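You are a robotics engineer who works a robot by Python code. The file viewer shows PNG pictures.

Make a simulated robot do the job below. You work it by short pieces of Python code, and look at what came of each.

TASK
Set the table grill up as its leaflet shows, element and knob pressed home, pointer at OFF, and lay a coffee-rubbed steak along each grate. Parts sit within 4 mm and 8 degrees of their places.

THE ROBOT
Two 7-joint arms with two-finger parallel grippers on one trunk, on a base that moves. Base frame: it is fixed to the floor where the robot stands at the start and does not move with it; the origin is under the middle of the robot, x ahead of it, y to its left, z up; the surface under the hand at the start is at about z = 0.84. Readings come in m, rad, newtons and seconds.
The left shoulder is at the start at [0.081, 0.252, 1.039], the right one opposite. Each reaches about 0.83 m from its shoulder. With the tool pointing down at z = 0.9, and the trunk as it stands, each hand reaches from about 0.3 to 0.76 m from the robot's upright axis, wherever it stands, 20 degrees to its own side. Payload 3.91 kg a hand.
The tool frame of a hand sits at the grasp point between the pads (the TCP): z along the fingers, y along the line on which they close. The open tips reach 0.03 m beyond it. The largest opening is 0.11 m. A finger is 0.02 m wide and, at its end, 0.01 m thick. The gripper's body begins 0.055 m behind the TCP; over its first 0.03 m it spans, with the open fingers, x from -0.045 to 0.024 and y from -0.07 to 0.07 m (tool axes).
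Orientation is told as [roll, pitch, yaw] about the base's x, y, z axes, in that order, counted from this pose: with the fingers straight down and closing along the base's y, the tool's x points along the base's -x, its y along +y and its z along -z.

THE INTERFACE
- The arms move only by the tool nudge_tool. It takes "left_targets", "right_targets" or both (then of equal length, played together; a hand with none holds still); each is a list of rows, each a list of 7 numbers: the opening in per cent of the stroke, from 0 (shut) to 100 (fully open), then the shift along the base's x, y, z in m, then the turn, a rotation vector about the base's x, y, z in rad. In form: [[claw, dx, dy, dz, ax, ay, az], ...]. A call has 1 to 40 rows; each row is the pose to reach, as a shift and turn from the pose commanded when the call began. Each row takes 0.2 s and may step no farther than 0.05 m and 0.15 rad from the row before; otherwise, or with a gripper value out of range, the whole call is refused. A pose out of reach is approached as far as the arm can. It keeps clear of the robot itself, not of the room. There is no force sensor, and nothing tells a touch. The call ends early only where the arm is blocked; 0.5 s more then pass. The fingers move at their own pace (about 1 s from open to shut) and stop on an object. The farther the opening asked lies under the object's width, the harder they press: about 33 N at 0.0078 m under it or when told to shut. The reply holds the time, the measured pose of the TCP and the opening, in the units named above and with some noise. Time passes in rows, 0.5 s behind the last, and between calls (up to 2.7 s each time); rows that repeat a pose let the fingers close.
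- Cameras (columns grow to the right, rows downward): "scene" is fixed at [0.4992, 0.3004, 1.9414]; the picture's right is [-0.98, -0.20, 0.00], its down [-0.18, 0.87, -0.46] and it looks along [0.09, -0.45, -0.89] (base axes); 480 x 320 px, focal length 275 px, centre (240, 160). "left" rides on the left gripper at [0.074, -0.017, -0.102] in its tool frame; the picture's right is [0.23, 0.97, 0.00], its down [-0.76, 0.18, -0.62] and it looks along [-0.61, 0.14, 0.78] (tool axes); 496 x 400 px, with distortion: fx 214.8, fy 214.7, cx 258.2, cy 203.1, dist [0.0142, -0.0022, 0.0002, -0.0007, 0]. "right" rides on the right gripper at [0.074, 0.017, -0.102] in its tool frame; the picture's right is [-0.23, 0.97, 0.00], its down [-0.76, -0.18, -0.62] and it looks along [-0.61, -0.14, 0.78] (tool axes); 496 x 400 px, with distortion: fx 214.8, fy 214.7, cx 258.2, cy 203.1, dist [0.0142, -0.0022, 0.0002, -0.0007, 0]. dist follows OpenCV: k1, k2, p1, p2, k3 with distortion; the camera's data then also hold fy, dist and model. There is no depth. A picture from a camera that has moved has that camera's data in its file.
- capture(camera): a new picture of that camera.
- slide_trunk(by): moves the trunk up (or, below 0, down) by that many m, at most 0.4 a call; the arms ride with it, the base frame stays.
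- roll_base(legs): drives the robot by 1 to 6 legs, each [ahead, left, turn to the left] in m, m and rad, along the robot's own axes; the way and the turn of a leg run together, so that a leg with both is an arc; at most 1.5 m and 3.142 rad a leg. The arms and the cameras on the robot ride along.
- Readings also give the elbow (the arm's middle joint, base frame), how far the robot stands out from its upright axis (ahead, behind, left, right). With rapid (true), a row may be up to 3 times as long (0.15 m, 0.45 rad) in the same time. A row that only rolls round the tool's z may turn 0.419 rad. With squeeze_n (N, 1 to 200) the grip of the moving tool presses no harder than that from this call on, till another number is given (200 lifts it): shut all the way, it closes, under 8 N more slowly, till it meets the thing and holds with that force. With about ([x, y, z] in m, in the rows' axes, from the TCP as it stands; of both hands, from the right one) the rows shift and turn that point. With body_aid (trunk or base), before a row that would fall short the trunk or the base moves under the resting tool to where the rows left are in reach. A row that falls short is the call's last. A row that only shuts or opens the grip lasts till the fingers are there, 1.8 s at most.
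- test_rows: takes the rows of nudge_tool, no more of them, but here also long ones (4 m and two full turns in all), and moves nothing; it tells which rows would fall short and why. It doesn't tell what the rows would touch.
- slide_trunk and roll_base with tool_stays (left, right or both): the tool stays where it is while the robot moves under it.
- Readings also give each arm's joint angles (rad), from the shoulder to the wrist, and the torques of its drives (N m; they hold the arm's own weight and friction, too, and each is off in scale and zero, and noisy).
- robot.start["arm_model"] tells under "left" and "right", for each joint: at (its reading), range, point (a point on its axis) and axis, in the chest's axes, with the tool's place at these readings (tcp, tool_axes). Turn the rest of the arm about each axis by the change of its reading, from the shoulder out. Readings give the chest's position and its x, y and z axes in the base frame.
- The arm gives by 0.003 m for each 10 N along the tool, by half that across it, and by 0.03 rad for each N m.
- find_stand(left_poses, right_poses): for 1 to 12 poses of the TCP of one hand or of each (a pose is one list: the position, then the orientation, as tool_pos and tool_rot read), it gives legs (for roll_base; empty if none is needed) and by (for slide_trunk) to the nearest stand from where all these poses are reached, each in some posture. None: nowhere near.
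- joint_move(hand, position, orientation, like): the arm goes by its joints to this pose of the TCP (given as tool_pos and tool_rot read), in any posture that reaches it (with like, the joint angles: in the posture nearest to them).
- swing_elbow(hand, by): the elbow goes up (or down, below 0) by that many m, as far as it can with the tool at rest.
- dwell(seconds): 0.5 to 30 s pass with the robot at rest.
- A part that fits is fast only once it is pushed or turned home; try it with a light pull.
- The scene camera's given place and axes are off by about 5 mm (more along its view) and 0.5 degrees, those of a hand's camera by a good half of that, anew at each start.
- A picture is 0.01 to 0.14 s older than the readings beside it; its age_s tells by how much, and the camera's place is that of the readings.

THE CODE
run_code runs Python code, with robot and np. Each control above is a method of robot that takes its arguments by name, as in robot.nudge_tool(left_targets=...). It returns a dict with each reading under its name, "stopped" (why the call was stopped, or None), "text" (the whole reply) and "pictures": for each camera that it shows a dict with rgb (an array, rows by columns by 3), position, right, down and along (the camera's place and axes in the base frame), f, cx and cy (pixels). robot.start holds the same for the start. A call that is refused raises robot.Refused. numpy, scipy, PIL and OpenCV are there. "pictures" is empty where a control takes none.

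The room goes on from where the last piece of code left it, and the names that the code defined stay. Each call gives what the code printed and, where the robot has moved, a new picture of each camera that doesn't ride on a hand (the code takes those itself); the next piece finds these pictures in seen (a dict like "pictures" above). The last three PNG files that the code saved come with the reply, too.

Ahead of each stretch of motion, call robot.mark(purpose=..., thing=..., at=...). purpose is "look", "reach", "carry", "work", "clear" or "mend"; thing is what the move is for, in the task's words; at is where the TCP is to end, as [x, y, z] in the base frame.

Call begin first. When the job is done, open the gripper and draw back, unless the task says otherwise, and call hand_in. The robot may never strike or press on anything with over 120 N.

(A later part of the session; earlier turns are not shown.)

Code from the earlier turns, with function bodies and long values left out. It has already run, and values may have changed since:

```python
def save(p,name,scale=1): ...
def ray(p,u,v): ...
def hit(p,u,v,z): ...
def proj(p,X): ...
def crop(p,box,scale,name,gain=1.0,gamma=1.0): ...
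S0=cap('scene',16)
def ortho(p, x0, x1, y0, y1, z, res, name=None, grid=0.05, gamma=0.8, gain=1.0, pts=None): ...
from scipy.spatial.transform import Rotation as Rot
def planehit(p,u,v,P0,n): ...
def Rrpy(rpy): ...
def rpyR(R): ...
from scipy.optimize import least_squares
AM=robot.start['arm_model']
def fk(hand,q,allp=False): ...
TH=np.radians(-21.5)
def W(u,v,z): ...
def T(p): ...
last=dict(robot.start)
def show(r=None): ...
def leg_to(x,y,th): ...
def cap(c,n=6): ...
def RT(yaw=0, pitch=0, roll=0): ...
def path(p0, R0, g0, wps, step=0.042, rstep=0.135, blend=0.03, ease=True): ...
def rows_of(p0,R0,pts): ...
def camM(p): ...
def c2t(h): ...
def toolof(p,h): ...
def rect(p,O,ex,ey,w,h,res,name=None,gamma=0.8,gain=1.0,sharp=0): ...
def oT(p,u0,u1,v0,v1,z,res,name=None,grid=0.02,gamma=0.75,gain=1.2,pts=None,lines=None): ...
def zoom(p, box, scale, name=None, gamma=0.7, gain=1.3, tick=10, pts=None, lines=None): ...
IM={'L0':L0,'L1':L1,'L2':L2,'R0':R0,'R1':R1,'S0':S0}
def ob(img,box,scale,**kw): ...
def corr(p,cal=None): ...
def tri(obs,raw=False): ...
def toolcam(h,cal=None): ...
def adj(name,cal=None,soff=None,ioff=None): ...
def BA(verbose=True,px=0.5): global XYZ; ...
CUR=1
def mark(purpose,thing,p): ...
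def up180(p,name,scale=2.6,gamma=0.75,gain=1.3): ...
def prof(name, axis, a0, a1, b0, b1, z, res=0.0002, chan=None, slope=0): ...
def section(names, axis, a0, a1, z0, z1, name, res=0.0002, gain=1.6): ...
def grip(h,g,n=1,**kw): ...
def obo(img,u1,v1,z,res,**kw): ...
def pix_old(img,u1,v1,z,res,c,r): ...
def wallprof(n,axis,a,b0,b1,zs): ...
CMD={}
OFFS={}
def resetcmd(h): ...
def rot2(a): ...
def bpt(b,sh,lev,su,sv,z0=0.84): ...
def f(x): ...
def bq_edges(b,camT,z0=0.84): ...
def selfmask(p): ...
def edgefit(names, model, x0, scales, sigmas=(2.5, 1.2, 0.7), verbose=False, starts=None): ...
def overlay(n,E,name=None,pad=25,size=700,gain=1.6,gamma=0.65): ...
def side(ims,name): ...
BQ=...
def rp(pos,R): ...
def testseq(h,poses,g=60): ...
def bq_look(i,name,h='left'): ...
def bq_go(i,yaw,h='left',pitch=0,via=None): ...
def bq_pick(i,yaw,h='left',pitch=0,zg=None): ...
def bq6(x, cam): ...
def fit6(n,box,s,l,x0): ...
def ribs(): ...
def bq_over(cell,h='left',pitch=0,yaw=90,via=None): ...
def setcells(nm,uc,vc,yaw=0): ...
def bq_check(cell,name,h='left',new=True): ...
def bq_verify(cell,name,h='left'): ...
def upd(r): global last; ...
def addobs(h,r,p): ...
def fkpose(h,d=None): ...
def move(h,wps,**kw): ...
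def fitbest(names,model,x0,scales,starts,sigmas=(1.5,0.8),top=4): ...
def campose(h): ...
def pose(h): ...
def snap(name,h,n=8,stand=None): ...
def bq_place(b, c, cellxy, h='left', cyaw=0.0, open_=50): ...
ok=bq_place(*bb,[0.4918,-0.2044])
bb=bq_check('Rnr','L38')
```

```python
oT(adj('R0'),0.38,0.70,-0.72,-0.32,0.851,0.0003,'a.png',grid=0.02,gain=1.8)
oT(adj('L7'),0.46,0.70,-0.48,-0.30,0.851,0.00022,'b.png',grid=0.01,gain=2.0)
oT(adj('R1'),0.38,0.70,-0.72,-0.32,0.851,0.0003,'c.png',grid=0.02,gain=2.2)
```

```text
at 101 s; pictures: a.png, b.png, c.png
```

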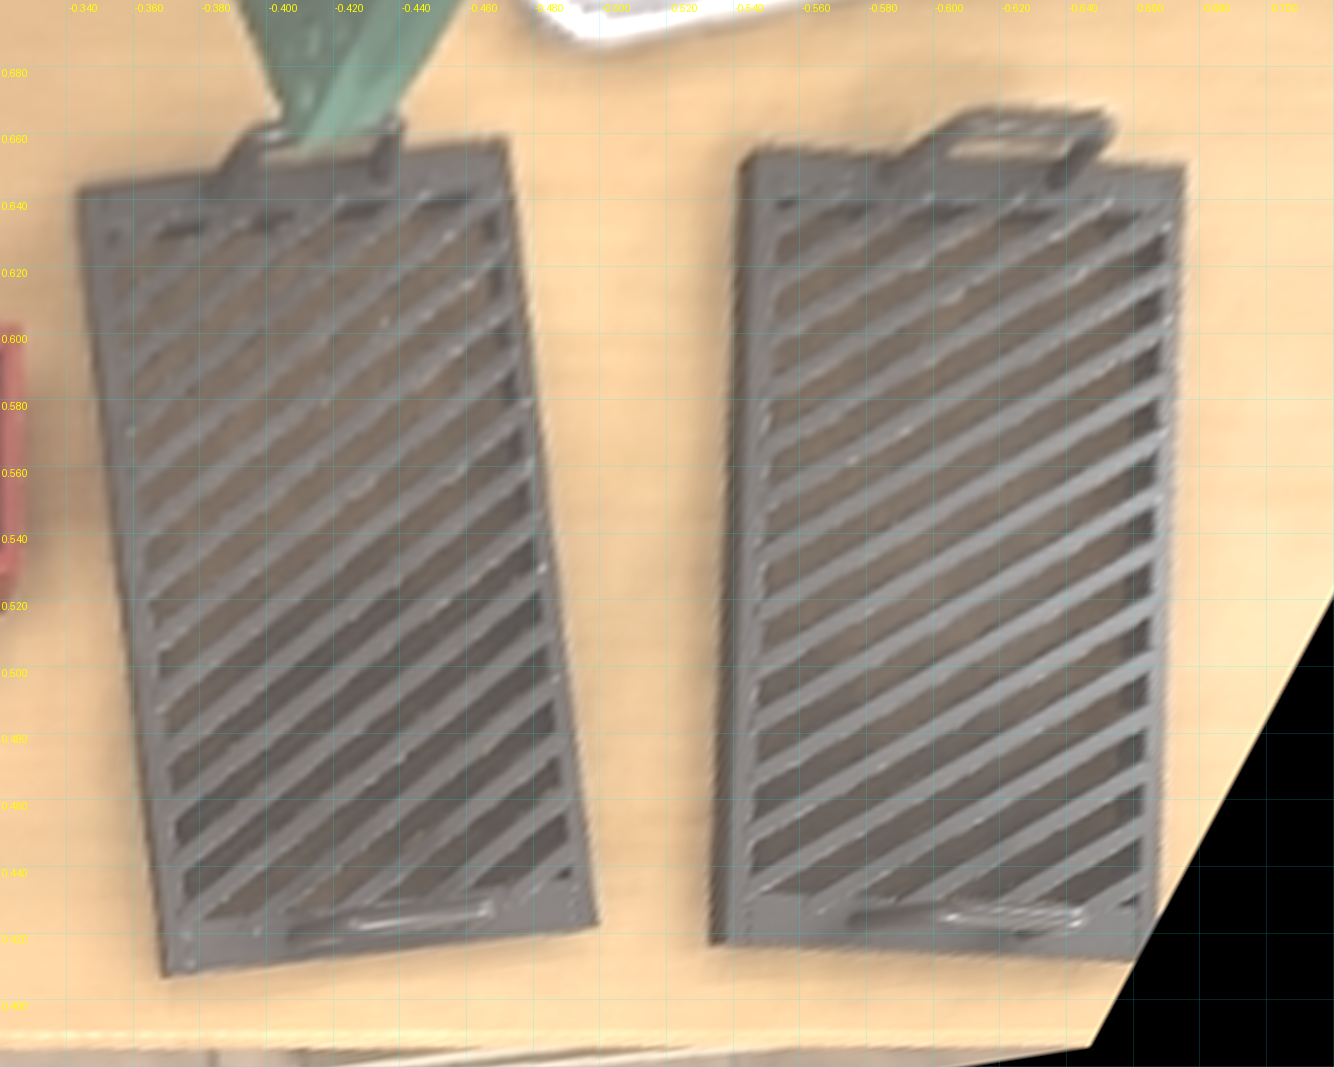

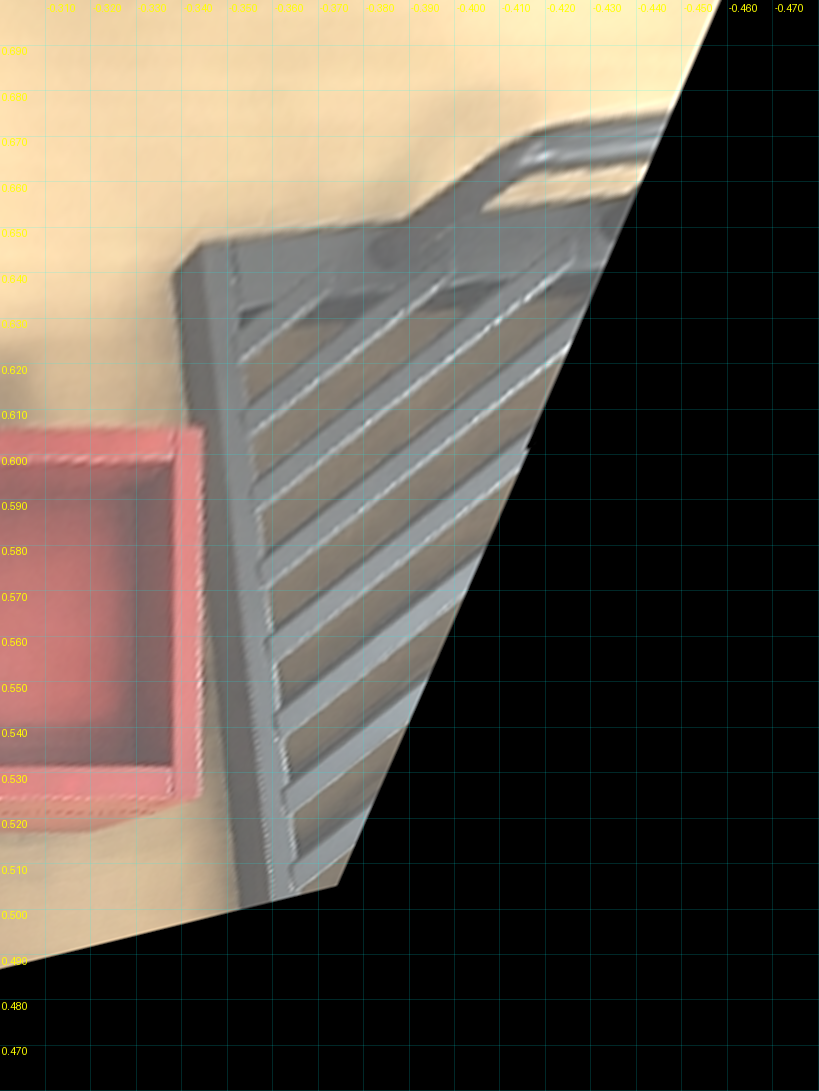

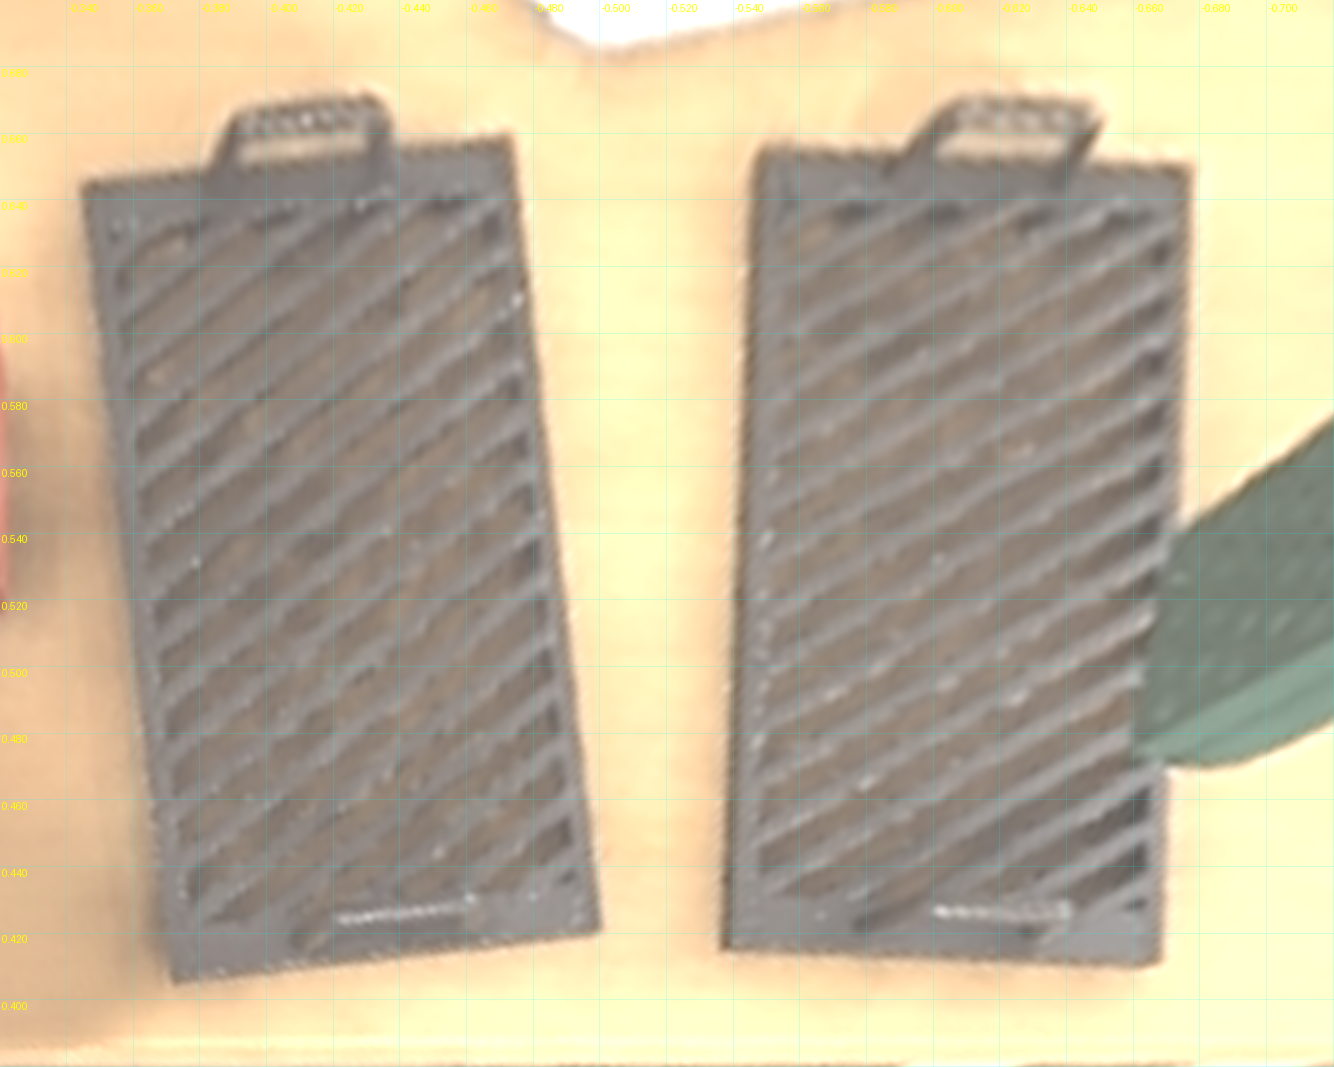

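```python
for z in (0.855,0.86,0.865):
    print(z,np.round(T(hit(adj('L1'),440+415/16,205+350/16,z)),4),np.round(T(hit(S0,*proj(S0,W(0.8492,0.468,0.85)),z)),4))
print('pointer',np.round(T(hit(adj('L1'),440+432/16,205+340/16,0.86)),4),np.round(T(hit(adj('L1'),440+505/16,205+300/16,0.86)),4))
C0=np.array(robot.start['chest position']); CR0=np.array(robot.start['chest axes']).T
for zc in (0.06,0.1,0.14):
    print(zc,[np.round(CR0.T@(planehit(S0,u_,v_,C0+CR0[:,2]*zc,CR0[:,2])-C0),3) for u_,v_ in [(343,273),(447,287),(432,163)]])
def virt(stand,p,R):
    # the pose, as it would lie to the robot at the table-frame stand (u,v,heading deg), put relative to where the robot stands now
    x0,y0,h0=last['robot x, y, heading']; b=W(stand[0],stand[1],0); Rz=Rot.from_euler('z',h0-(TH+np.radians(stand[2]))).as_matrix()
    return np.array([x0,y0,0])+Rz@(np.asarray(p)-b),Rz@R
def vtest(stand,left=None,right=None,g=50):
    kw={}
    for h,ps in (('left',left),('right',right)):
        if ps is None: continue
        p0,R0_=pose(h); rows=[]
        for p,R in ps:
            if p is None: rows.append([g,0,0,0,0,0,0]); continue
            p,R=virt(stand,p,R); rows.append([g]+[float(x) for x in (p-p0)]+[float(x) for x in Rot.from_matrix(R@R0_.T).as_rotvec()])
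        kw[h+'_targets']=rows
    try: return robot.test_rows(**kw)['text']
    except Exception as ex: return 'refused '+str(ex)
park=(W(0.6,0.3,1.0),RT(60))
for st in [(0.205,-0.17,0),(0.21,-0.16,5),(0.22,-0.17,-5),(0.2,-0.19,5)]:
    print(st)
    pk=(W(st[0]+0.35,st[1]+0.3,1.0),RT(80))
    for pi in (10,15):
        Rb=RT(8,pi); gb=W(0.961,-0.346,0.846)-Rb[:,2]*0.03; Rp=RT(-90,pi); gp=W(0.607,-0.204,0.865)-Rp[:,2]*0.03
        print(' b7',pi,vtest(st,left=[pk]*6,right=[(W(0.6,-0.4,1.05),RT(0)),(gb+[0,0,0.05],Rb),(gb,Rb),(gb+[-0.03,0,0.09],Rb),(gp+[0,0,0.07],Rp),(gp,Rp)]))
    print(' el',vtest(st,left=[pk]*5,right=[(W(0.6,-0.4,1.05),RT(0)),(W(0.815,-0.31,0.9),RT(0)),(W(0.815,-0.31,0.99),RT(0)),(W(0.552,-0.288,0.99),RT(0)),(W(0.552,-0.288,0.92),RT(0))]))
    print(' kn',vtest(st,left=[pk,(W(0.56,-0.283,0.99),RT(107,-10)),(W(0.56,-0.283,0.945),RT(107,-10))],right=[(W(0.5,-0.55,1.05),RT(0))]*3))
```

```text
0.855 [0.8478 0.473  0.855 ] [0.847  0.4679 0.855 ]
0.86 [0.843  0.4662 0.86  ] [0.8447 0.4679 0.86  ]
0.865 [0.8383 0.4593 0.865 ] [0.8424 0.4679 0.865 ]
pointer [0.8409 0.4673 0.86  ] [0.8326 0.4725 0.86  ]
0.06 [array([0.129, 0.155, 0.06 ]), array([-0.129,  0.159,  0.06 ]), array([-0.132, -0.202,  0.06 ])]
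0.1 [array([0.117, 0.162, 0.1  ]), array([-0.129,  0.165,  0.1  ]), array([-0.132, -0.18 ,  0.1  ])]
0.14 [array([0.106, 0.168, 0.14 ]), array([-0.129,  0.171,  0.14 ]), array([-0.132, -0.158,  0.14 ])]
(0.205, -0.17, 0)
 b7 10 right hand would fall short: row 2, 3, 4, 5, 6 (row 2: joint 2 at its end (1 is at the shoulder); short by 0.153 m and 0.105 rad; the last pose is in reach with the trunk moved by 0.15 m; with body_aid the robot looks for a place from which the rows are in reach)
 b7 15 right hand would fall short: row 2, 3, 4, 5, 6 (row 2: joint 2 at its end (1 is at the shoulder); short by 0.136 m and 0.105 rad; the last pose is in reach with the trunk moved by 0.15 m; with body_aid the robot looks for a place from which the rows are in reach)
 el right hand would fall short: row 2, 3, 4 (row 2: joint 2 at its end (1 is at the shoulder); short by 0.073 m and 0.0 rad; the last pose is in reach with the trunk moved by -0.15 m; with body_aid the robot looks for a place from which the rows are in reach)
 kn every row is in reach
(0.21, -0.16, 5)
 b7 10 right hand would fall short: row 2, 3, 4, 5, 6 (row 2: joint 2 at its end (1 is at the shoulder); short by 0.067 m and 0.052 rad; the last pose is in reach with the trunk moved by 0.2 m; with body_aid the robot looks for a place from which the rows are in reach)
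 b7 15 right hand would fall short: row 2, 3, 4, 5, 6 (row 2: joint 2 at its end (1 is at the shoulder); short by 0.044 m and 0.035 rad; the last pose is in reach with the trunk moved by 0.2 m; with body_aid the robot looks for a place from which the rows are in reach)
 el right hand would fall short: row 3 (row 3: joint 2 at its end (1 is at the shoulder); short by 0.007 m and 0.0 rad; the last pose is in reach with the trunk moved by -0.15 m; with body_aid the robot looks for a place from which the rows are in reach)
 kn every row is in reach
(0.22, -0.17, -5)
 b7 10 right hand would fall short: row 2, 3, 4, 5, 6 (row 2: joint 2 at its end (1 is at the shoulder); short by 0.214 m and 0.122 rad; the last pose is in reach with the trunk moved by 0.15 m; with body_aid the robot looks for a place from which the rows are in reach)
 b7 15 right hand would fall short: row 2, 3, 4, 5, 6 (row 2: joint 2 at its end (1 is at the shoulder); short by 0.201 m and 0.157 rad; the last pose is in reach with the trunk moved by 0.15 m; with body_aid the robot looks for a place from which the rows are in reach)
 el right hand would fall short: row 2, 3, 4, 5 (row 2: joint 2 at its end (1 is at the shoulder); short by 0.131 m and 0.0 rad; the last pose is in reach with the trunk moved by 0.2 m; with body_aid the robot looks for a place from which the rows are in reach)
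 kn every row is in reach
(0.2, -0.19, 5)
 b7 10 right hand would fall short: row 2, 3, 4, 5, 6 (row 2: joint 2 at its end (1 is at the shoulder); short by 0.107 m and 0.052 rad; the last pose is in reach with the trunk moved by 0.15 m; with body_aid the robot looks for a place from which the rows are in reach)
 b7 15 right hand would fall short: row 2, 3, 4, 5, 6 (row 2: joint 2 at its end (1 is at the shoulder); short by 0.086 m and 0.07 rad; the last pose is in reach with the trunk moved by 0.15 m; with body_aid the robot looks for a place from which the rows are in reach)
 el right hand would fall short: row 2, 3, 4 (row 2: joint 2 at its end (1 is at the shoulder); short by 0.03 m and 0.0 rad; the last pose is in reach with the trunk moved by -0.15 m; with body_aid the robot looks for a place from which the rows are in reach)
 kn every row is in reach
at 101 s; pictures: scene
```

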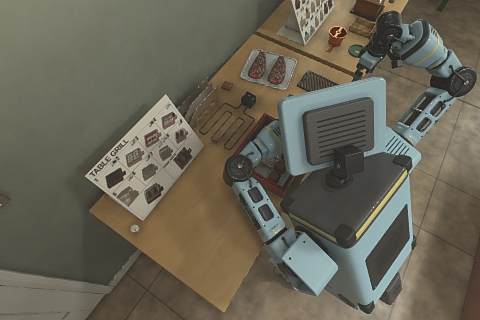

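```python
def mirror(p,R):
    x0,y0,h0=last['robot x, y, heading']; n=np.array([-np.sin(h0),np.cos(h0),0]); M=np.eye(3)-2*np.outer(n,n); o=np.array([x0,y0,0])
    return o+M@(p-o),M@R@np.diag([1,-1,1.])
def mtest(stand,ps,g=50):
    p0,R0_=pose('left'); rows=[]
    for p,R in ps:
        p,R=mirror(*virt(stand,p,R)); rows.append([g]+[float(x) for x in (p-p0)]+[float(x) for x in Rot.from_matrix(R@R0_.T).as_rotvec()])
    try: return robot.test_rows(left_targets=rows)['text']
    except Exception as ex: return 'refused '+str(ex)
q=last['left_joint angles']; qm=[q[0],q[1],-q[2],q[3],-q[4],q[5],-q[6]]
print(fk('left',q)[0],fk('right',qm)[0]); print(np.round(fk('left',q)[1],2),np.round(fk('right',qm)[1],2))
for st in [(0.205,-0.17,0),(0.21,-0.16,5),(0.215,-0.18,3),(0.2,-0.19,5),(0.23,-0.2,5)]:
    print(st)
    for pi in (5,10,15):
        Rb=RT(8,pi); gb=W(0.961,-0.346,0.846)-Rb[:,2]*0.03; Rp=RT(-90,pi); gp=W(0.607,-0.204,0.865)-Rp[:,2]*0.03
        print(' b7',pi,mtest(st,[(W(0.6,-0.4,1.0),RT(0)),(gb+[0,0,0.04],Rb),(gb,Rb),(gb+W(-0.03,0,0.09),Rb),(gp+[0,0,0.07],Rp),(gp,Rp)])[:170])
    print(' el',mtest(st,[(W(0.6,-0.4,1.0),RT(0)),(W(0.815,-0.31,0.9),RT(0)),(W(0.815,-0.31,0.99),RT(0)),(W(0.552,-0.288,0.99),RT(0)),(W(0.552,-0.288,0.92),RT(0))])[:170])
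    print(' kn',vtest(st,left=[(W(st[0]+0.35,st[1]+0.3,1.0),RT(80)),(W(0.56,-0.283,0.99),RT(107,-10)),(W(0.56,-0.283,0.945),RT(107,-10))],right=[(W(0.5,-0.55,1.05),RT(0))]*3)[:170])
```

```text
[ 0.35856467 -0.16543742  0.04023591] [ 0.43140943 -0.58354982  0.10681212]
[[ 0.05 -0.82  0.57]
 [-0.96 -0.19 -0.19]
 [ 0.27 -0.54 -0.8 ]] [[ 0.23 -0.76  0.61]
 [-0.87 -0.44 -0.22]
 [ 0.43 -0.48 -0.76]]
(0.205, -0.17, 0)
 b7 5 left hand would fall short: row 2, 3, 4 (row 2: joint 7 at its end (1 is at the shoulder); short by 0.022 m and 0.0 rad; another posture of the arm reaches the last pose;
 b7 10 every row is in reach
 b7 15 every row is in reach
 el every row is in reach
 kn every row is in reach
(0.21, -0.16, 5)
 b7 5 every row is in reach
 b7 10 every row is in reach
 b7 15 every row is in reach
 el every row is in reach
 kn every row is in reach
(0.215, -0.18, 3)
 b7 5 every row is in reach
 b7 10 every row is in reach
 b7 15 every row is in reach
 el every row is in reach
 kn every row is in reach
(0.2, -0.19, 5)
 b7 5 left hand would fall short: row 2, 3 (row 2: joint 7 at its end (1 is at the shoulder); short by 0.005 m and 0.0 rad; another posture of the arm reaches the last pose; wi
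 b7 10 every row is in reach
 b7 15 every row is in reach
 el every row is in reach
 kn every row is in reach
(0.23, -0.2, 5)
 b7 5 every row is in reach
 b7 10 every row is in reach
 b7 15 every row is in reach
 el left hand would fall short: row 4, 5 (row 4: the arm would meet the robot's body; short by 0.014 m and 0.0 rad; another posture of the arm reaches the last pose; with bod
 kn every row is in reach
at 101 s; pictures: scene
```

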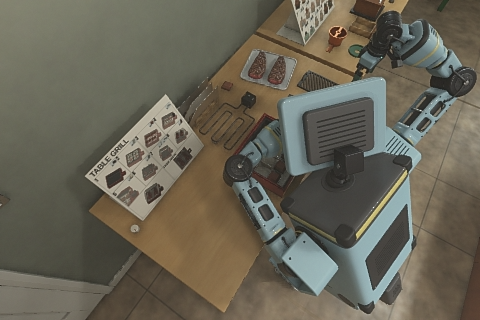

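```python
KN=np.array([0.844,0.467]); Rk=RT(90,-10); g=W(*KN,0.846)-Rk[:,2]*0.03; p0,R0_=pose('left')
mark('reach','the knob',g)
w=[(p0+[0,0,0.035],R0_,50,0.035),(p0+W(0.006,0.012,0.062),R0_,52),(W(0.70,0.33,0.955),Rk,55),(W(0.79,0.465,0.945),Rk,55),(g+W(-0.008,0,0.04),Rk,55,0.03)]
move('left',w); snap('L40','left'); up180(IM['L40'],'a.png',3)
oT(adj('L40'),0.81,0.88,0.43,0.50,0.86,0.0001,'b.png',grid=0.005,gain=1.2)
```

```text
left 22 rows t 105.8 T [0.8354 0.472  0.9136] err mm [-0.6 -0.2 -1.9] off [-1.2 -0.8 -0.6] roterr [-0.01 -0.04 -0.21] w 0.0601 elbowT [0.529 0.49  1.066] 
   q [2.203, 0.998, -1.48, 0.848, -1.464, 1.686, -1.504] tau [16.64, 0.04, 5.85, 0.52, 0.18, -0.1, 0.08]
   fk-cmd [-1.5 -0.4  0.4] read-cmd [-1.  -1.1 -0.2]
at 106 s; pictures: scene, a.png, b.png
```

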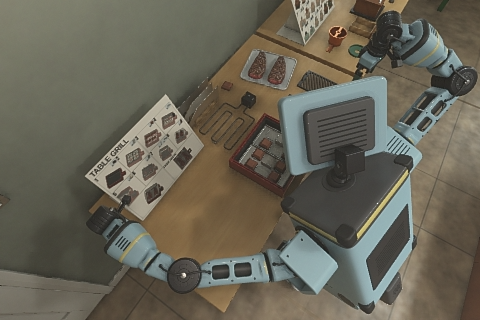

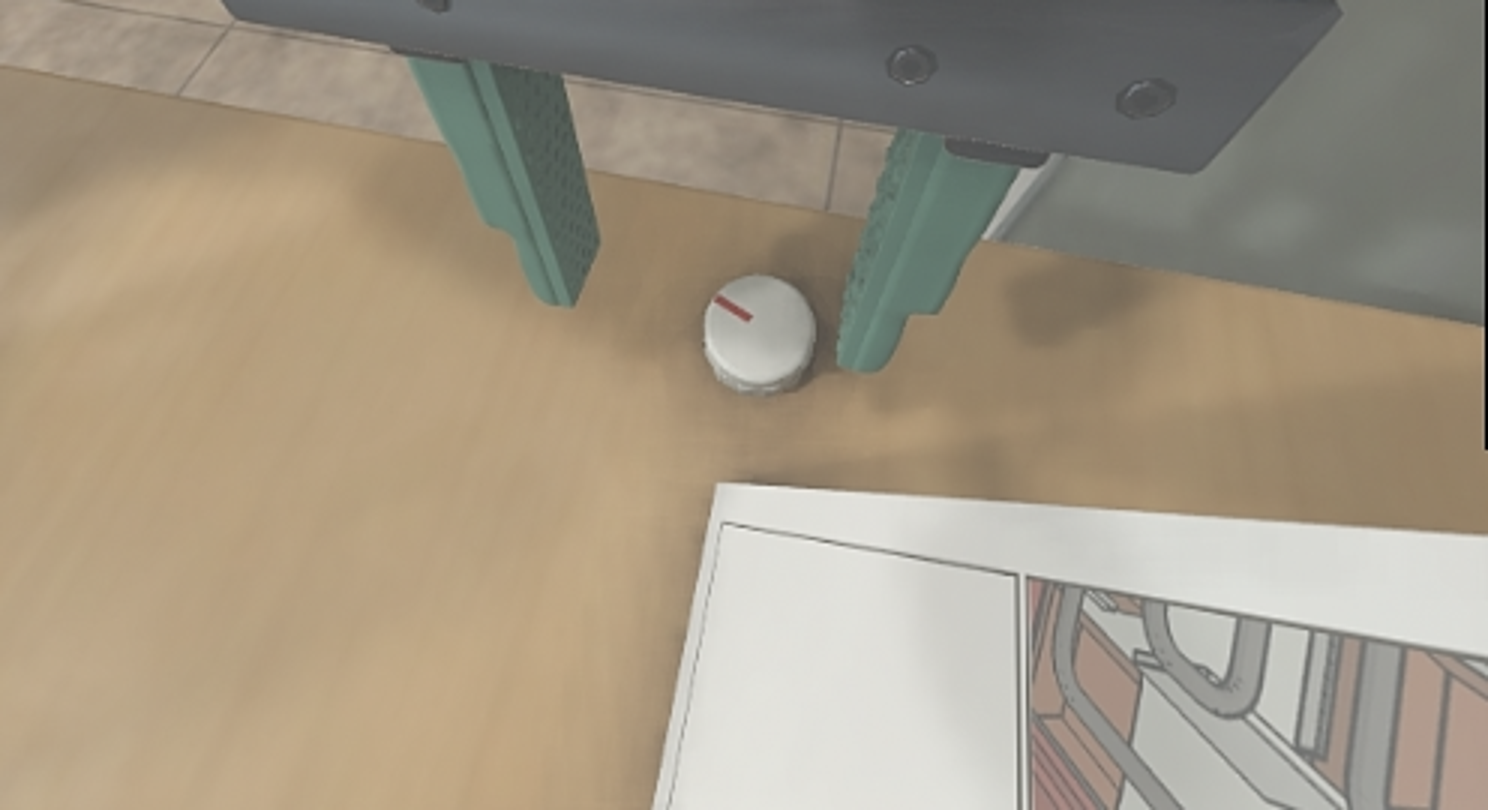

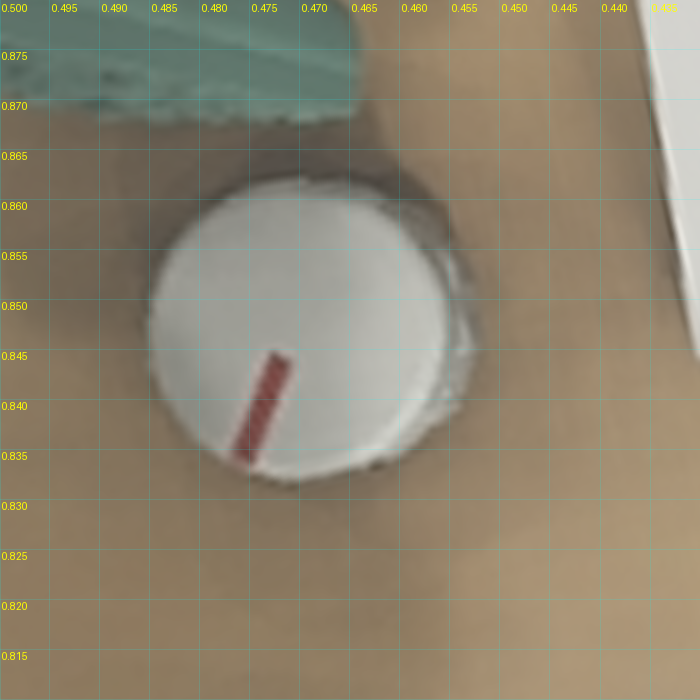

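```python
KN=np.array([0.847,0.4709]); g=W(*KN,0.8453)-Rk[:,2]*0.03
move('left',[(g+[0,0,0.014],Rk,46,0.02),(g,Rk,42,0.015)]); grip('left',0)
snap('L41','left'); pk,Rk1=pose('left')
oT(adj('L41'),0.81,0.88,0.43,0.50,0.8575,0.0001,'b.png',grid=0.005,gain=1.2)
def robotframe(x,y,z):
    x0,y0,h0=last['robot x, y, heading']; return np.array([x0+x*np.cos(h0)-y*np.sin(h0),y0+x*np.sin(h0)+y*np.cos(h0),z])
park=robotframe(0.42,0.33,1.0); print(T(park))
mark('carry','the knob',park)
move('left',[(pk+W(-0.008,0.003,0.04),Rk1,0,0.03),(W(0.78,0.46,0.96),Rk1,0),(park,RT(110-16.5,-10),0)])
snap('L42','left'); up180(IM['L42'],'a.png',3)
```

```text
left 4 rows t 107.4 T [0.8477 0.4763 0.8752] err mm [0.7 0.2 0.3] off [-0.2 -0.5  0.8] roterr [-0.09  0.12 -0.05] w 0.0462 elbowT [0.541 0.473 1.052] 
   q [2.131, 0.944, -1.478, 0.733, -1.461, 1.621, -1.574] tau [16.56, 1.04, 5.5, 0.79, 0.27, -0.05, 0.05]
   fk-cmd [-0.6 -0.4  1.9] read-cmd [-0.1 -0.6  0.5]
left grip 0 w 0.0292 t 108.2 None
[0.62436373 0.28104475 1.        ]
left 10 rows t 110.7 T [0.6249 0.2812 1.0004] err mm [0.5 0.1 0.4] off [-0.1 -0.6  1.2] roterr [ 0.46 -0.14  0.04] w 0.0292 elbowT [0.459 0.553 1.086] 
   q [2.337, 1.272, -1.351, 2.086, -1.241, 1.738, -0.429] tau [10.03, -1.4, 7.61, -1.9, 0.2, -0.25, -0.01]
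   fk-cmd [ 0.  -1.1  1.9] read-cmd [-0.2 -0.5  1.3]
at 111 s; pictures: scene, b.png, a.png
```

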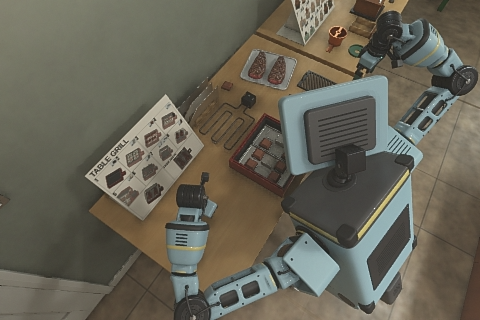

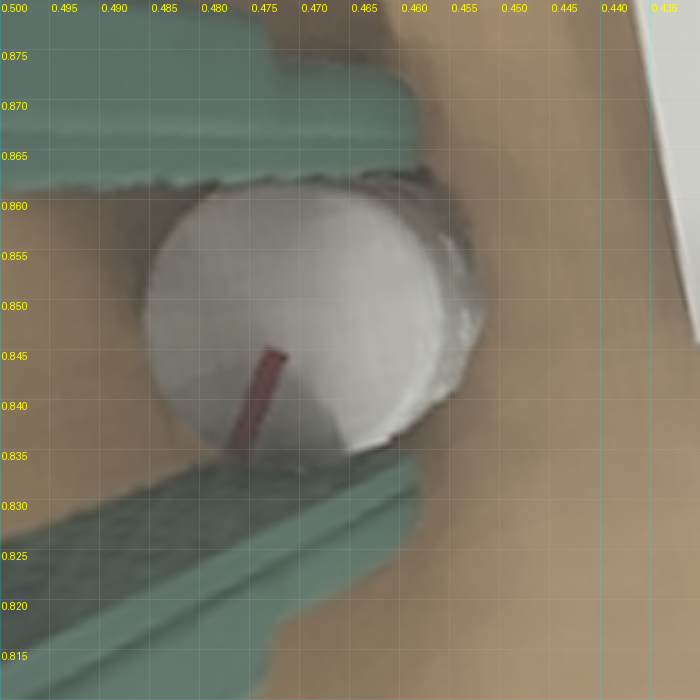

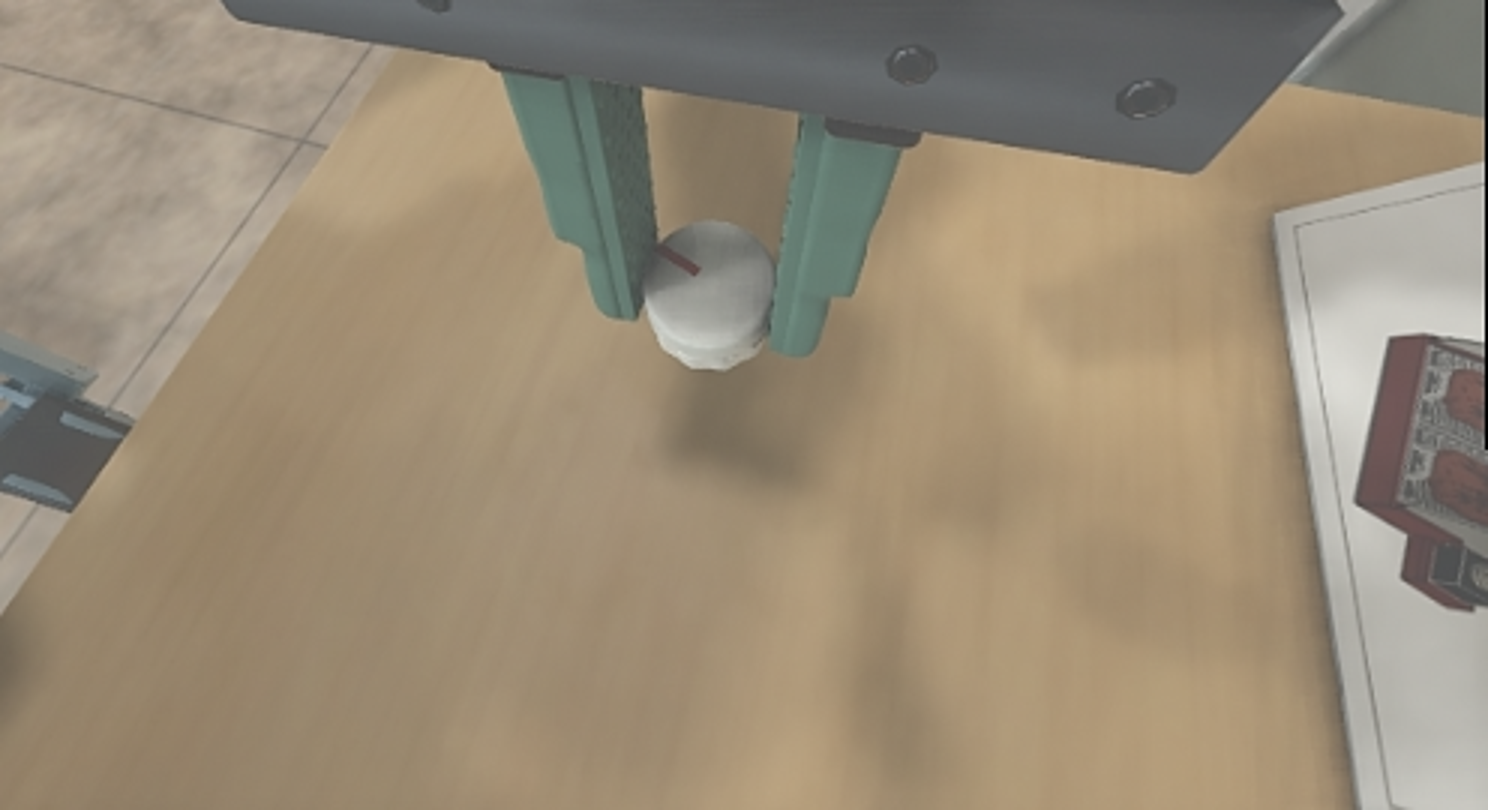

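```python
def goto(u,v,hd,**kw):
    global CUR
    b=W(u,v,0); leg=leg_to(b[0],b[1],TH+np.radians(hd)); print('leg',np.round(leg,4))
    x0,y0,h0=last['robot x, y, heading']
    r=upd(robot.roll_base(legs=[leg],**kw)); CUR+=1
    x,y,h=r['robot x, y, heading']; print('stand',np.round(T([x,y,0]),4),round(np.degrees(h-TH),2),'stopped',r['stopped'],'t',r['t'],'chest',r['chest position'])
    for hh in ('left','right'):
        addobs(hh,r,robot.capture(camera=hh)['pictures'][hh])
        m=np.mean(OFFS[hh][-10:],0); p,R=pose(hh); CMD[hh]=(p,R); OFFS[hh]=[np.zeros(6)]; print(hh,np.round(T(p),4),np.round(np.degrees(rpyR(R))+[0,0,21.5],1))
    return r
mark('reach','the last briquette',W(0.961,-0.346,0.875))
goto(0.21,-0.16,5)
snap('R2','right'); up180(IM['R2'],'a.png',3,gain=1.5); snap('L43','left'); up180(IM['L43'],'b.png',3)
```

```text
leg [ 0.075  -0.1986  0.289 ]
stand [ 0.2075 -0.1554  0.    ] 4.94 stopped None t 113.2 chest [0.1973, -0.2414, 1.064]
left [0.6006 0.2076 1.0007] [ -0.2   9.8 109.8]
right [ 0.5562 -0.5155  1.2043] [-0.  -0.   4.9]
at 113 s; pictures: scene, a.png, b.png
```

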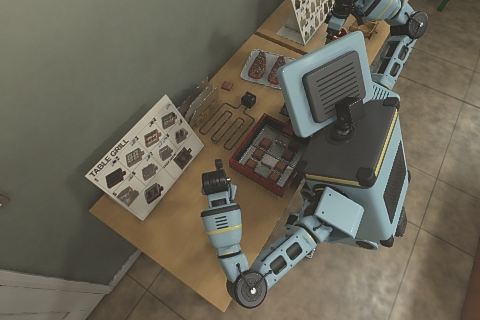

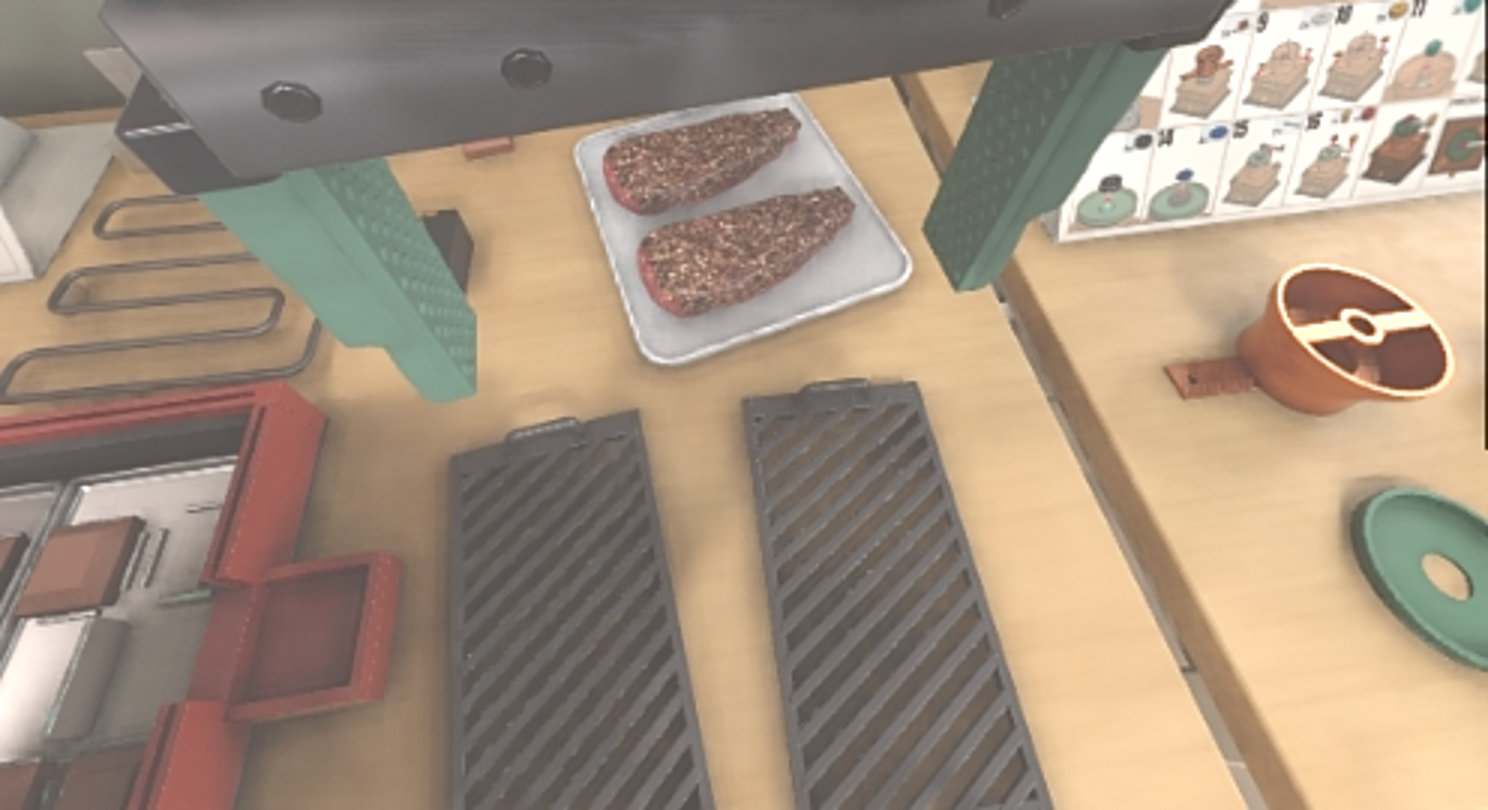

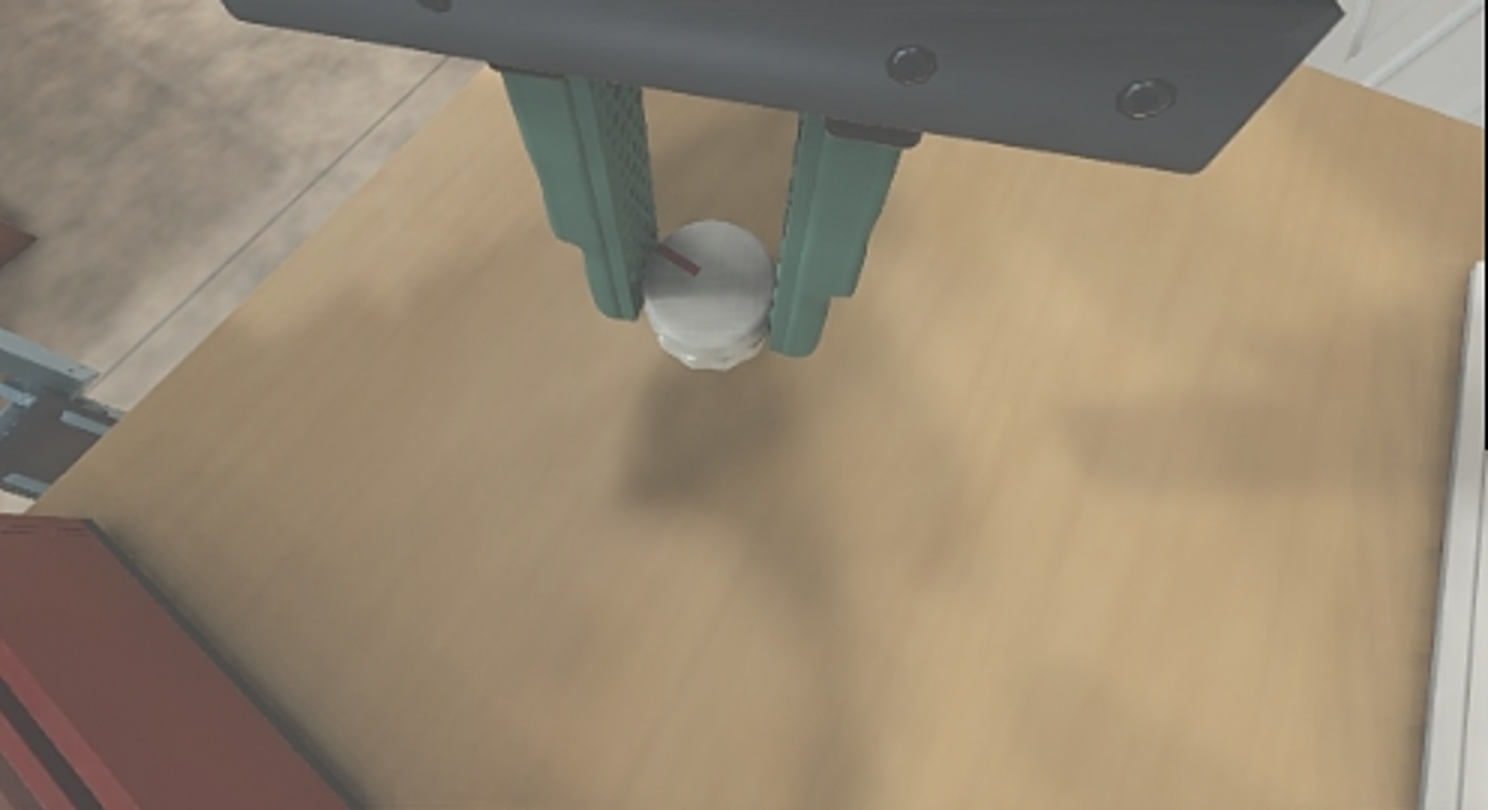

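```python
def ik(h,p,R,elbow=None,q0=None,d=None,n=30,we=0.05):
    d=d or last; C=np.array(d['chest position']); CR=np.array(d['chest axes']).T; rg=np.array(AM[h]['range']); out=[]; rs=np.random.RandomState(0)
    def f(q):
        a,Rr,pts=fk(h,q,True); r=[C+CR@a-p,0.2*Rot.from_matrix(CR@Rr@R.T).as_rotvec()]
        if elbow is not None: r.append(we*(C+CR@pts[3]-elbow))
        return np.concatenate(r)
    for i in range(n):
        s=np.array(q0) if (q0 is not None and i==0) else rs.uniform(rg[:,0],rg[:,1])
        sol=least_squares(f,np.clip(s,rg[:,0]+1e-3,rg[:,1]-1e-3),bounds=(rg[:,0],rg[:,1]),max_nfev=60)
        if np.linalg.norm(sol.fun[:6])<0.004: out.append((sol.cost,sol.x,T(C+CR@fk(h,sol.x,True)[2][3])))
    out.sort(key=lambda o:o[0]); return out
tp=W(0.78,-0.33,1.02); Rv=RT(8,8)
seenq=[]
for c,q,el in ik('right',tp,Rv,elbow=W(0.5,-0.63,1.11),n=40):
    if all(np.abs(q-s).max()>0.2 for s in seenq): seenq.append(q); print(round(c,7),np.round(q,2),np.round(el,3))
print(last['right_joint angles'],T(last['right_elbow']))
```

```text
1.22e-05 [ 2.47  0.73 -1.56  1.67 -1.41  1.68 -2.25] [ 0.58  -0.58   1.139]
1.22e-05 [-0.67  2.41  1.58  1.67 -1.41  1.68 -2.25] [ 0.58  -0.58   1.139]
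1.22e-05 [ 2.47  0.73 -1.56  1.67  1.73 -1.68  0.89] [ 0.58  -0.58   1.139]
1.23e-05 [-0.67  2.41  1.58  1.67  1.73 -1.68  0.89] [ 0.58  -0.58   1.139]
[0.726, 2.164, 0.546, 1.843, -0.738, 1.969, -2.566] [ 0.3285133  -0.66808656  1.2532    ]
at 113 s; pictures: none, as the robot has not moved
```

```python
tp=W(0.76,-0.33,1.04)
qg=ik('right',tp,Rv,elbow=W(0.55,-0.62,1.12),q0=[2.47,0.73,-1.56,1.67,-1.41,1.68,-2.25],n=1)[0][1]; q0=np.array(last['right_joint angles']); print(np.round(qg,3))
C=np.array(last['chest position']); CR=np.array(last['chest axes']).T
for f_ in np.linspace(0,1,11):
    a,Rr,pts=fk('right',q0+(qg-q0)*f_,True); print(round(f_,1),np.round(T(C+CR@a),3),np.round(T(CR@Rr[:,2]),2),'wrist',np.round(T(C+CR@pts[5]),3),'elbow',np.round(T(C+CR@pts[3]),3))
```

```text
[ 2.446  0.746 -1.455  1.721 -1.411  1.769 -2.197]
0.0 [ 0.557 -0.516  1.203] [-0. -0. -1.] wrist [ 0.557 -0.516  1.393] elbow [ 0.328 -0.669  1.254]
0.1 [ 0.561 -0.563  1.18 ] [ 0.05  0.13 -0.99] wrist [ 0.553 -0.587  1.368] elbow [ 0.313 -0.698  1.209]
0.2 [ 0.573 -0.594  1.146] [ 0.08  0.24 -0.97] wrist [ 0.559 -0.64   1.329] elbow [ 0.313 -0.719  1.16 ]
0.3 [ 0.593 -0.604  1.108] [ 0.08  0.34 -0.94] wrist [ 0.578 -0.669  1.286] elbow [ 0.328 -0.73   1.114]
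0.4 [ 0.622 -0.595  1.073] [ 0.07  0.42 -0.91] wrist [ 0.608 -0.674  1.245] elbow [ 0.357 -0.732  1.076]
0.5 [ 0.654 -0.567  1.045] [ 0.04  0.45 -0.89] wrist [ 0.646 -0.653  1.214] elbow [ 0.396 -0.725  1.049]
0.6 [ 0.687 -0.524  1.028] [ 0.01  0.45 -0.89] wrist [ 0.685 -0.61   1.198] elbow [ 0.441 -0.709  1.037]
0.7 [ 0.714 -0.473  1.022] [-0.01  0.41 -0.91] wrist [ 0.716 -0.55   1.195] elbow [ 0.486 -0.686  1.041]
0.8 [ 0.735 -0.42   1.023] [-0.    0.31 -0.95] wrist [ 0.736 -0.48   1.203] elbow [ 0.527 -0.656  1.06 ]
0.9 [ 0.749 -0.371  1.029] [ 0.04  0.18 -0.98] wrist [ 0.741 -0.405  1.216] elbow [ 0.559 -0.622  1.093]
1.0 [ 0.76 -0.33  1.04] [ 0.14  0.02 -0.99] wrist [ 0.734 -0.334  1.228] elbow [ 0.578 -0.584  1.136]
at 113 s; pictures: none, as the robot has not moved
```

```python
mark('reach','the last briquette',W(0.961,-0.346,0.875))
r=upd(robot.joint_move(hand='right',position=[float(x) for x in tp],orientation=[float(x) for x in rpyR(Rv)],like=[float(x) for x in qg])); show()
for hh in ('left','right'): addobs(hh,r,robot.capture(camera=hh)['pictures'][hh])
CMD['right']=(tp,Rv); p,R=pose('right'); OFFS['right']=[np.r_[p-tp,Rot.from_matrix(R@Rv.T).as_rotvec()]]; print(OFFS['right'])
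snap('R3','right',12); up180(IM['R3'],'a.png',3,gain=1.3)
```

```text
t 117.9 stopped None base [0.1361, -0.2209, -0.289] chest [0.198, -0.2415, 1.0648]
left T [0.602  0.2071 1.0014] W [0.636, -0.0279, 1.0014] rpy [-0.2  9.8 88.2] w 0.0292 elbow [0.4901, 0.258, 1.0829] q [2.339, 1.272, -1.351, 2.084, -1.239, 1.737, -0.433]
right T [ 0.7599 -0.3304  1.0402] W [0.5859, -0.5859, 1.0402] rpy [  0.1  -8.  -13.5] w 0.1101 elbow [0.3268, -0.758, 1.1248] q [2.398, 0.74, -1.389, 1.719, -1.44, 1.806, -2.192]
[array([-0.00070767, -0.00024267, -0.00051337,  0.00173772,  0.00033755,
       -0.00109598])]
at 118 s; pictures: scene, a.png
```

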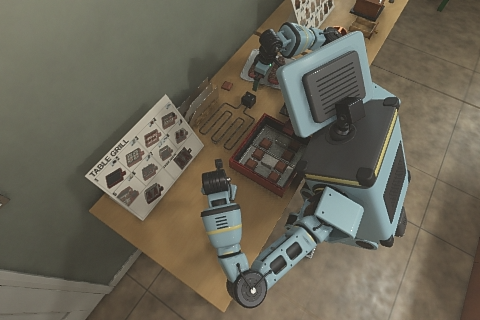

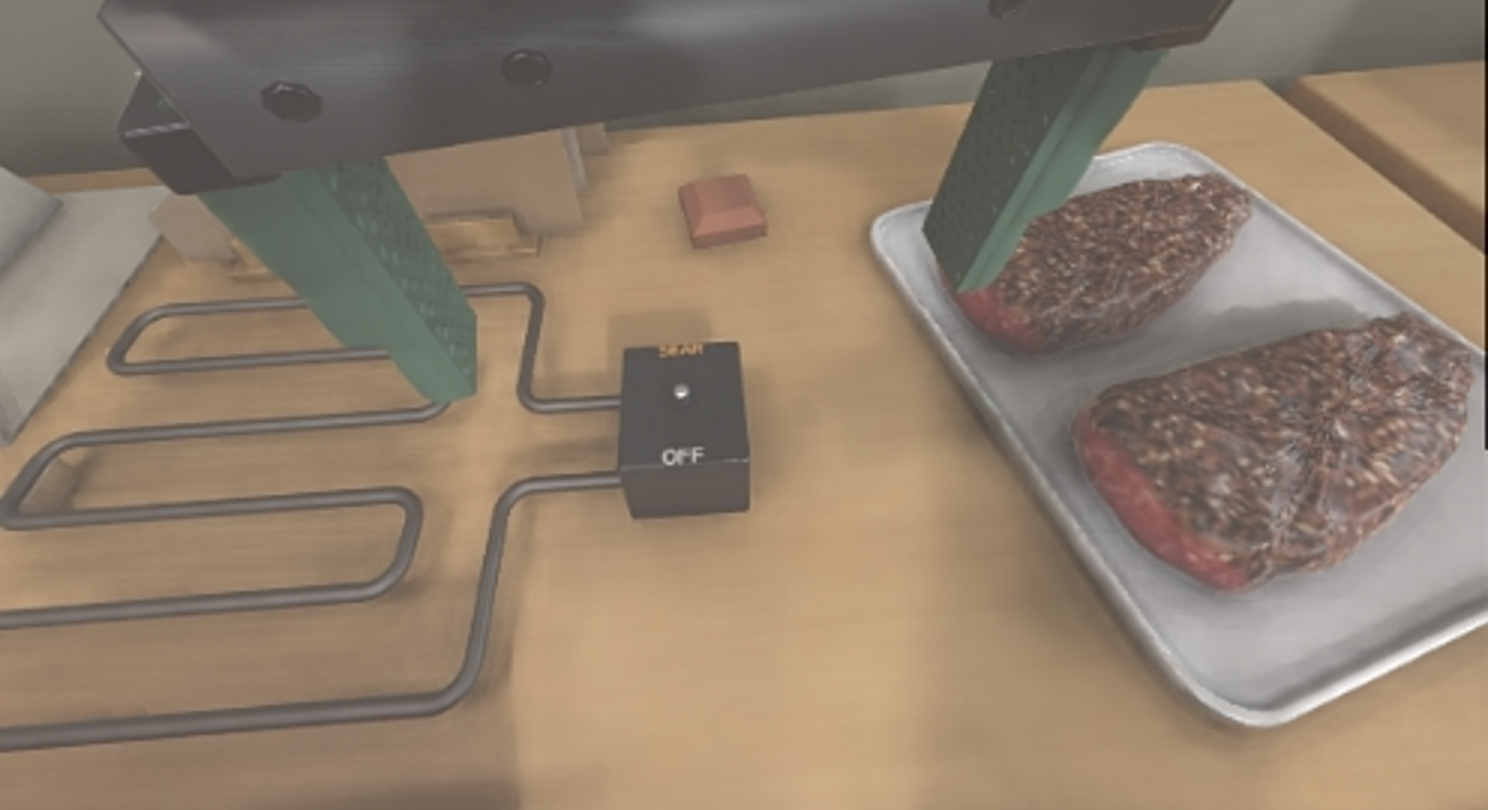

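```python
b=edgefit(['R3'],bq_edges,BQ[7],[0.002,0.002,3],sigmas=(1.5,0.8),starts=[(du,dv,0) for du in np.arange(-0.01,0.0101,0.002) for dv in np.arange(-0.01,0.0101,0.002)]); print(b); BQ[7]=list(b)
overlay('R3',bq_edges(b,T(adj('R3')['position'])),'a.png',pad=20,size=500,gain=1.2)
zoom(IM['R3'],(280,170,460,240),8,'b.png',gain=1.3)
zoom(IM['L3'],(0,100,160,200),9,'c.png',gain=1.6)
```

```text
[ 0.9606333  -0.34446346  8.08173449]
at 118 s; pictures: a.png, b.png, c.png
```

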